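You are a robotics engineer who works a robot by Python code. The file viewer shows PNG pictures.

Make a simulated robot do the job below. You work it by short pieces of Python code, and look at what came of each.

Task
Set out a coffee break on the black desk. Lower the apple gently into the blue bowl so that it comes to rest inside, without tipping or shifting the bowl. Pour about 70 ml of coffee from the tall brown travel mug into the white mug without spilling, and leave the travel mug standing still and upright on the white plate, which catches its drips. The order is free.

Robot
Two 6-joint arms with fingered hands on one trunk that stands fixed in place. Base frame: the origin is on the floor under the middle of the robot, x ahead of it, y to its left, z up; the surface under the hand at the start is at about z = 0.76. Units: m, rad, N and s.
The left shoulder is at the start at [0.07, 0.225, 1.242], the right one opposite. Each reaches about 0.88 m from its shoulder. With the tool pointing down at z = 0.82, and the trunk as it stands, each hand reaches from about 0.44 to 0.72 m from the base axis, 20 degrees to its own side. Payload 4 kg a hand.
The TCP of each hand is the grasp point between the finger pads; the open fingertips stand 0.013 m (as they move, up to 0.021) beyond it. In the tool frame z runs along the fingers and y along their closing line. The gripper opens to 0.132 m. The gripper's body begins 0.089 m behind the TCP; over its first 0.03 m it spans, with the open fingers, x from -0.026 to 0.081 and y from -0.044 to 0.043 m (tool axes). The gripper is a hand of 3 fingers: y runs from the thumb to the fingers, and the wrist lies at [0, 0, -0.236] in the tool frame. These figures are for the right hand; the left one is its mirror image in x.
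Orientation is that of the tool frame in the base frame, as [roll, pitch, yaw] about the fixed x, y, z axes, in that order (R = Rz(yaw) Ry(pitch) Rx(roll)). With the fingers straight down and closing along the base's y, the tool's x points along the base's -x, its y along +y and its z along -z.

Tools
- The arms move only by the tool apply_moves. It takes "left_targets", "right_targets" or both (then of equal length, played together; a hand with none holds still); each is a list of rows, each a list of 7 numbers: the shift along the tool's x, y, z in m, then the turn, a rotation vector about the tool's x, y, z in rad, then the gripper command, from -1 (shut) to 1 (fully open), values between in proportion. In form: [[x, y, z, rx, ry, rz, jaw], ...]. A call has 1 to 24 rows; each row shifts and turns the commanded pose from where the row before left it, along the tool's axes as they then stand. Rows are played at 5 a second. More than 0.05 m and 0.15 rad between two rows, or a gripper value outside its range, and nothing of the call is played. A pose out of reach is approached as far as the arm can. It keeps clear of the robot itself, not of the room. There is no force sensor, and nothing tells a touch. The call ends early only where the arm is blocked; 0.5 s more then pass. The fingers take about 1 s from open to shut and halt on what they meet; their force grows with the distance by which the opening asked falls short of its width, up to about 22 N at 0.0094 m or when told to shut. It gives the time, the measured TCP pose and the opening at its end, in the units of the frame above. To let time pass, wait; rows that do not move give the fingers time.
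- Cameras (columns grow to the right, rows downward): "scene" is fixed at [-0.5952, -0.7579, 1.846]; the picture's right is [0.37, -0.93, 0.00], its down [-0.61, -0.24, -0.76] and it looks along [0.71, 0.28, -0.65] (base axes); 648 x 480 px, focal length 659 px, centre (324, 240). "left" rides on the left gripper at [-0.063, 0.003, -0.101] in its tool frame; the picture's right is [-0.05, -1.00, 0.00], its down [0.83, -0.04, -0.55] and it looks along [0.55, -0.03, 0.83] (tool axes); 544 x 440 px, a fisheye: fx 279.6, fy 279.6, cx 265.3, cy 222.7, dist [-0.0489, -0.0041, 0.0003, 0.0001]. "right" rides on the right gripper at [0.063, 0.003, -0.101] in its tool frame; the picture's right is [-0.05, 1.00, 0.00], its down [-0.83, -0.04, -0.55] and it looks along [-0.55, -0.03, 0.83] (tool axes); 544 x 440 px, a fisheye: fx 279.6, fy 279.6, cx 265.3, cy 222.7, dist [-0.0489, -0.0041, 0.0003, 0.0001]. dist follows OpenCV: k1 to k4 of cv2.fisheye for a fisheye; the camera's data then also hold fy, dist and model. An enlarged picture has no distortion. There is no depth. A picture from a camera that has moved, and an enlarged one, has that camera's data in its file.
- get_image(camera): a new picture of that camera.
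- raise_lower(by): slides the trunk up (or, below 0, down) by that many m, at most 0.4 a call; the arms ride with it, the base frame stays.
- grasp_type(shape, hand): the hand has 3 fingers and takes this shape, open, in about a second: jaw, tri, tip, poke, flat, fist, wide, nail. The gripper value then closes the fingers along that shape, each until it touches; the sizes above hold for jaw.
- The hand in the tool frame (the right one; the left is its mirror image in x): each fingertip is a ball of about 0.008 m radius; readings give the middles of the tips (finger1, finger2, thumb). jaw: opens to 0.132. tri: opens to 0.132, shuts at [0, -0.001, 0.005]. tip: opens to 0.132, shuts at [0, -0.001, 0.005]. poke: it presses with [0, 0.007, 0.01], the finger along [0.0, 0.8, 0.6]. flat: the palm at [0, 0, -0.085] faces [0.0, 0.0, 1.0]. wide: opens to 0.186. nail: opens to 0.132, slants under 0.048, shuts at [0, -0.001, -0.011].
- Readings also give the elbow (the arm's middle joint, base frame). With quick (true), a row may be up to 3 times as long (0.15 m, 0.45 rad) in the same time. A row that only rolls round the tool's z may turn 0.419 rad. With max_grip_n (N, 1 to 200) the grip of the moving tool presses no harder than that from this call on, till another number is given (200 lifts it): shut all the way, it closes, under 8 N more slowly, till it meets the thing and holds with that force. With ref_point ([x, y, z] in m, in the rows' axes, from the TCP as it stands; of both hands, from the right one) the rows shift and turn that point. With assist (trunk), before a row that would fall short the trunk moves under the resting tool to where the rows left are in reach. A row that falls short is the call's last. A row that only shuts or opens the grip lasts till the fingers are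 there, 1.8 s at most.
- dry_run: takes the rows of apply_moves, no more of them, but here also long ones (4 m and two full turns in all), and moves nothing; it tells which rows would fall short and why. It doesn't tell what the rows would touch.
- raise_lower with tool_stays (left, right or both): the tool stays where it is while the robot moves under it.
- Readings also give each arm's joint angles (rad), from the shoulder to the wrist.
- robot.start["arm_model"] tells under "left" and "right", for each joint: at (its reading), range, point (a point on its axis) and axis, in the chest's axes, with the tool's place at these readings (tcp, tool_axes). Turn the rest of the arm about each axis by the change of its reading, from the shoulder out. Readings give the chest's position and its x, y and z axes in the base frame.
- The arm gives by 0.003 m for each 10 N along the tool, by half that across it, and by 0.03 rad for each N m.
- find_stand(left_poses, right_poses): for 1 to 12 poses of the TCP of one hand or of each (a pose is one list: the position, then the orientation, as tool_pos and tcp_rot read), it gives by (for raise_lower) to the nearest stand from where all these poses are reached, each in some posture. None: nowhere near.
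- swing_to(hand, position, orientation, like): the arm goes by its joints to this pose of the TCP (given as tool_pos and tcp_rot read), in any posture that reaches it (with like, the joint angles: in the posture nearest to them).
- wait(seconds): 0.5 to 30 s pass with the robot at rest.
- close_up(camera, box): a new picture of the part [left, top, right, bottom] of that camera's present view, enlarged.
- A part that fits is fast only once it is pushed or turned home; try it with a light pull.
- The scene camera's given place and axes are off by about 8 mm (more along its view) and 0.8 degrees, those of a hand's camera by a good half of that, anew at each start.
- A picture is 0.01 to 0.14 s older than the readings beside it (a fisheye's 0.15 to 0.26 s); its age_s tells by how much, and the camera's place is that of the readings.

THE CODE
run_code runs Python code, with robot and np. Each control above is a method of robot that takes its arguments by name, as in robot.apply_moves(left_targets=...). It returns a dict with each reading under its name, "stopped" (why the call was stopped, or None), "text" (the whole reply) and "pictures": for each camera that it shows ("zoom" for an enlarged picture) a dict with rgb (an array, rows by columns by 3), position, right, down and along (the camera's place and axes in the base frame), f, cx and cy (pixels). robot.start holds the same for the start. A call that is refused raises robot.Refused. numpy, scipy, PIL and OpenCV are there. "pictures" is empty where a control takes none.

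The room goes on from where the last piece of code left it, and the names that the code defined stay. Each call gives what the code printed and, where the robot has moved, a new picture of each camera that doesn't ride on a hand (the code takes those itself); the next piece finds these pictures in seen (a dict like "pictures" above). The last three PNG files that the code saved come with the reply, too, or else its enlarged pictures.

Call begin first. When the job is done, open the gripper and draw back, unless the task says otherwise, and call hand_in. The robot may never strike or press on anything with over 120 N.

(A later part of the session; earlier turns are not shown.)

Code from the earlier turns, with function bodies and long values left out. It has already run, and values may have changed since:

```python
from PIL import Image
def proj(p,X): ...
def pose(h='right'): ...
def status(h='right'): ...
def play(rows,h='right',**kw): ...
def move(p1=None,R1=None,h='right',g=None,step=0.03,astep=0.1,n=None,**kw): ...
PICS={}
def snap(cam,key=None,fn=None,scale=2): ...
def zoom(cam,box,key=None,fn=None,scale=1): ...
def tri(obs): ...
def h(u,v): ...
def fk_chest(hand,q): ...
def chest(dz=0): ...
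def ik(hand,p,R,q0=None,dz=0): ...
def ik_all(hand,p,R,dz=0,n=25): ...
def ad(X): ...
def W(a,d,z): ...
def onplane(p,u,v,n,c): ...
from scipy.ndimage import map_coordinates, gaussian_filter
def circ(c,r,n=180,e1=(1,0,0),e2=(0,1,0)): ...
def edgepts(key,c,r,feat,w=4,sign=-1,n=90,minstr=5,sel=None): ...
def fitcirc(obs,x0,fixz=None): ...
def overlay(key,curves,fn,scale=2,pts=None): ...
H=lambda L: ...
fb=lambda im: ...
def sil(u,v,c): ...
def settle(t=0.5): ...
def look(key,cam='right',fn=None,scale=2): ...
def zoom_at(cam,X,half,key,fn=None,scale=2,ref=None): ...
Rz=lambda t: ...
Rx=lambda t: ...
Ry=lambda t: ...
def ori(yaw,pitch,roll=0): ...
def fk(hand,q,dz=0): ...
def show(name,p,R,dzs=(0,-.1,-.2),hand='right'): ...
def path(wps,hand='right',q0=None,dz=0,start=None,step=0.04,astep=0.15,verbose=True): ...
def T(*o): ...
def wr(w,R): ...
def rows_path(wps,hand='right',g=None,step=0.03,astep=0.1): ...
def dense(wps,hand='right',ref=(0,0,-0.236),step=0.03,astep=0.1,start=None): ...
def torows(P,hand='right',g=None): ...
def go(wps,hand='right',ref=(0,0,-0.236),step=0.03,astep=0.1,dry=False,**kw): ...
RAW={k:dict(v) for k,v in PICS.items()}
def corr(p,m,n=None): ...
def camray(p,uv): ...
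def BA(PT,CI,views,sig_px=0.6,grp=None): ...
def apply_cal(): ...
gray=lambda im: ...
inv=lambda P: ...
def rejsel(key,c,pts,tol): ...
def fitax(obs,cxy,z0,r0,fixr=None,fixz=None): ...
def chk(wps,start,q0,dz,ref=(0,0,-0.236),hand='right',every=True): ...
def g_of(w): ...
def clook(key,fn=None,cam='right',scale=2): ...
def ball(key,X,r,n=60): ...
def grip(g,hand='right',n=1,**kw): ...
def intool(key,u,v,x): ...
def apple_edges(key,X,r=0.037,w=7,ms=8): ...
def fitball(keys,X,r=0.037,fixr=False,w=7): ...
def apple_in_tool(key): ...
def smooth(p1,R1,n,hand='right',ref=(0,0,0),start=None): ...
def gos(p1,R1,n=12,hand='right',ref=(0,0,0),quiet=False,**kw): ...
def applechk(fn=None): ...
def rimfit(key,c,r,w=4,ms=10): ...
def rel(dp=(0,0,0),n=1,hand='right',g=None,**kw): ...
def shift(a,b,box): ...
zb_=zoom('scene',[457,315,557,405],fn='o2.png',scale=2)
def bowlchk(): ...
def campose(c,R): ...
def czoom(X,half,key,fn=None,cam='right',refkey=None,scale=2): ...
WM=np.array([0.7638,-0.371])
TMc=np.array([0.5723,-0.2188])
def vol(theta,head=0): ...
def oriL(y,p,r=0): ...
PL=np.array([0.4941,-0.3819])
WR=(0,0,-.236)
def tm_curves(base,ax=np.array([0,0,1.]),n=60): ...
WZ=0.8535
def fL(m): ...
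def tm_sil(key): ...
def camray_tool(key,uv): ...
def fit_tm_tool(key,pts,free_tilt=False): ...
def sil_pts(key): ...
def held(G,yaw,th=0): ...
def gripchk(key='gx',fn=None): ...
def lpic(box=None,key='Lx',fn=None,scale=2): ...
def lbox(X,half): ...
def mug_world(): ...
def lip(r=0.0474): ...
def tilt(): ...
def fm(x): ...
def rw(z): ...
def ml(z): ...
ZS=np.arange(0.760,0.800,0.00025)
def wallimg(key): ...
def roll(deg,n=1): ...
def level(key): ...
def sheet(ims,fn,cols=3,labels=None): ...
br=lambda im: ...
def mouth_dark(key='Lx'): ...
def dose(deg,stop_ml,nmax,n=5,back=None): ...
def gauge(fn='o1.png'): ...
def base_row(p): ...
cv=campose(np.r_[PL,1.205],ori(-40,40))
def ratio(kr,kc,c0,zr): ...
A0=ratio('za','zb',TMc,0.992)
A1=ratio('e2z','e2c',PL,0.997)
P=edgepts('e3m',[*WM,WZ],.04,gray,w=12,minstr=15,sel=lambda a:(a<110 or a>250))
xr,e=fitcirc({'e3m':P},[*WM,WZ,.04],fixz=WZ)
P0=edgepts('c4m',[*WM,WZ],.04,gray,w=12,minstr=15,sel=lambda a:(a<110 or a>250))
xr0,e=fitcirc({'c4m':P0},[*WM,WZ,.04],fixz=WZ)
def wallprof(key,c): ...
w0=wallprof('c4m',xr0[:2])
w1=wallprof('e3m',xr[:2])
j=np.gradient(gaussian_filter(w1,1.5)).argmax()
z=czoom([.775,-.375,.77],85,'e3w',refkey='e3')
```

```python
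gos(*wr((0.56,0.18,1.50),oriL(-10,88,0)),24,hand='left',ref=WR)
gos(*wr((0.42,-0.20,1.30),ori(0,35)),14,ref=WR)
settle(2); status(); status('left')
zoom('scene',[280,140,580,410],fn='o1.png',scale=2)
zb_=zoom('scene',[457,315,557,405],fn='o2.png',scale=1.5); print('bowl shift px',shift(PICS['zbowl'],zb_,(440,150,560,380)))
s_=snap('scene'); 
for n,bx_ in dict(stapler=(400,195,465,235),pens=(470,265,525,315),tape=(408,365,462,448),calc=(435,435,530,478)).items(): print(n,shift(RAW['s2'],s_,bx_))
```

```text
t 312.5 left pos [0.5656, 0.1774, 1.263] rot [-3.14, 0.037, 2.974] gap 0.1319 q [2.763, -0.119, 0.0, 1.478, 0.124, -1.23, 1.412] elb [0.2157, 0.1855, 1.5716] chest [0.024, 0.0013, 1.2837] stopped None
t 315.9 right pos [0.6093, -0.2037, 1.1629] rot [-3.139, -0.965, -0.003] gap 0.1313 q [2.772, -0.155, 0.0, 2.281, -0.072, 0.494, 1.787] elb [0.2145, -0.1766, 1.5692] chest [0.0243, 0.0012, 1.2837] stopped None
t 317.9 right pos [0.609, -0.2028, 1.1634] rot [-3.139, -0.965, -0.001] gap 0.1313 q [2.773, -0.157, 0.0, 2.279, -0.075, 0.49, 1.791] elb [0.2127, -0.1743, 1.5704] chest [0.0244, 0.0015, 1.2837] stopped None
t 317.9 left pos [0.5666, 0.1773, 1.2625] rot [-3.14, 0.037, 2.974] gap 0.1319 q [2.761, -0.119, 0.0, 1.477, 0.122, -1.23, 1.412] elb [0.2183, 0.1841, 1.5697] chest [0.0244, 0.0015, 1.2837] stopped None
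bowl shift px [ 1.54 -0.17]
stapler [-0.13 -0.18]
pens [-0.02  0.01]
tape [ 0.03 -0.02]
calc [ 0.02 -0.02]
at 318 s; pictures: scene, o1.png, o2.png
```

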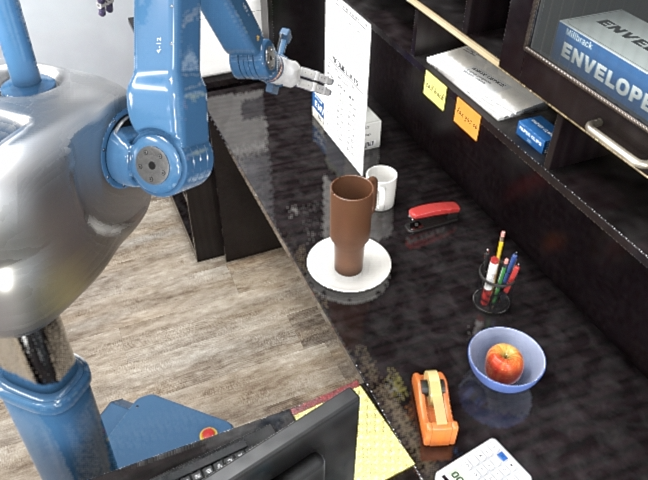

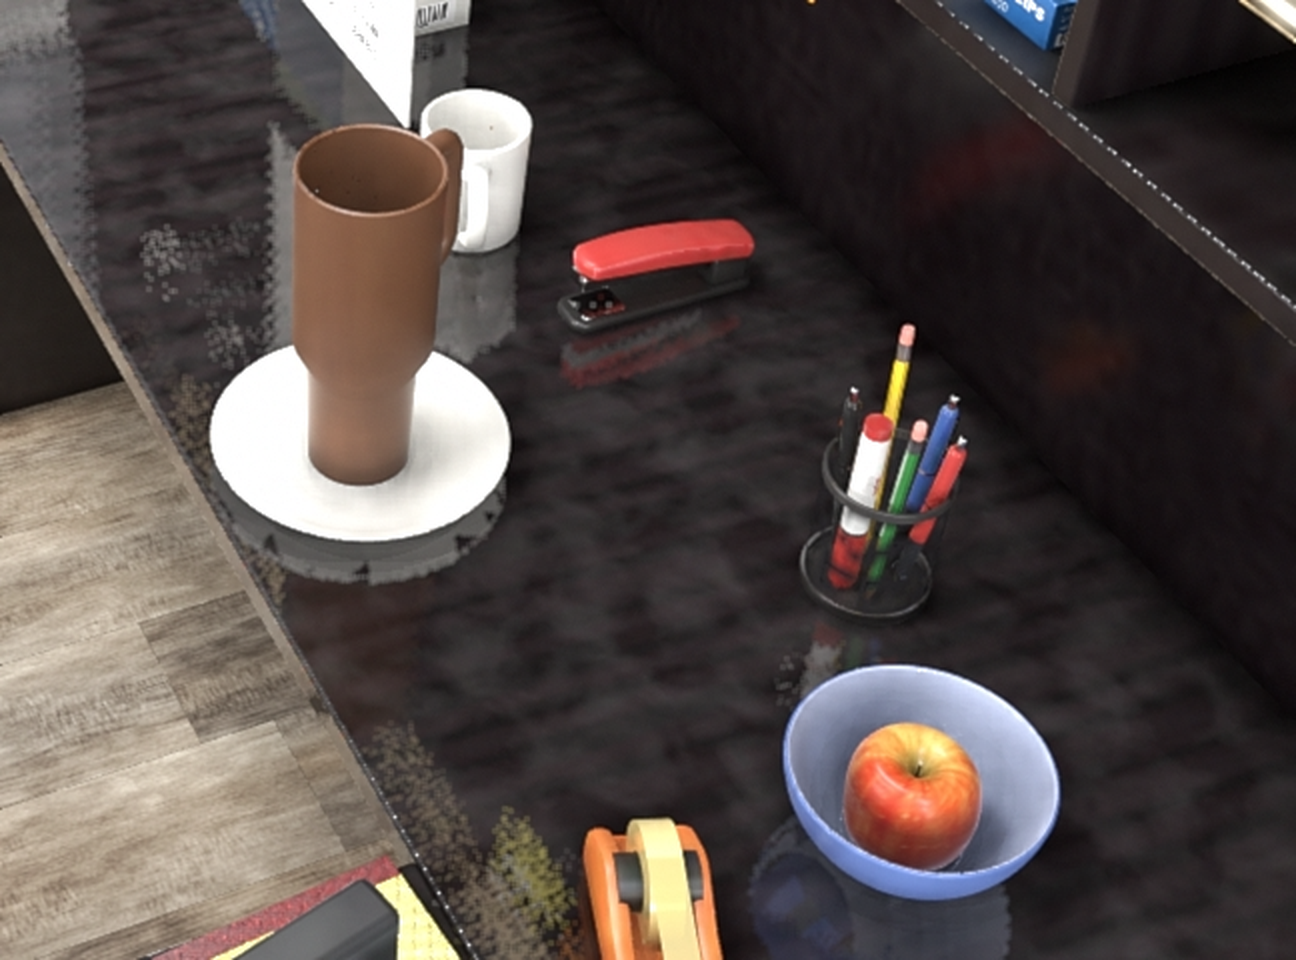

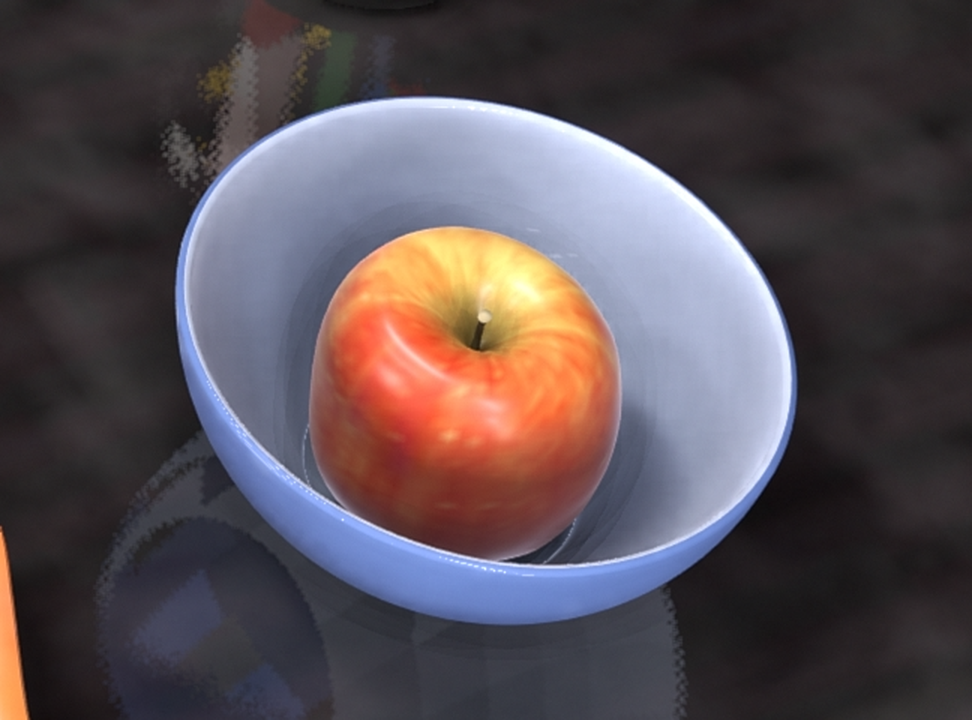

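Request:
hand_in()

```text
Handed in.
```

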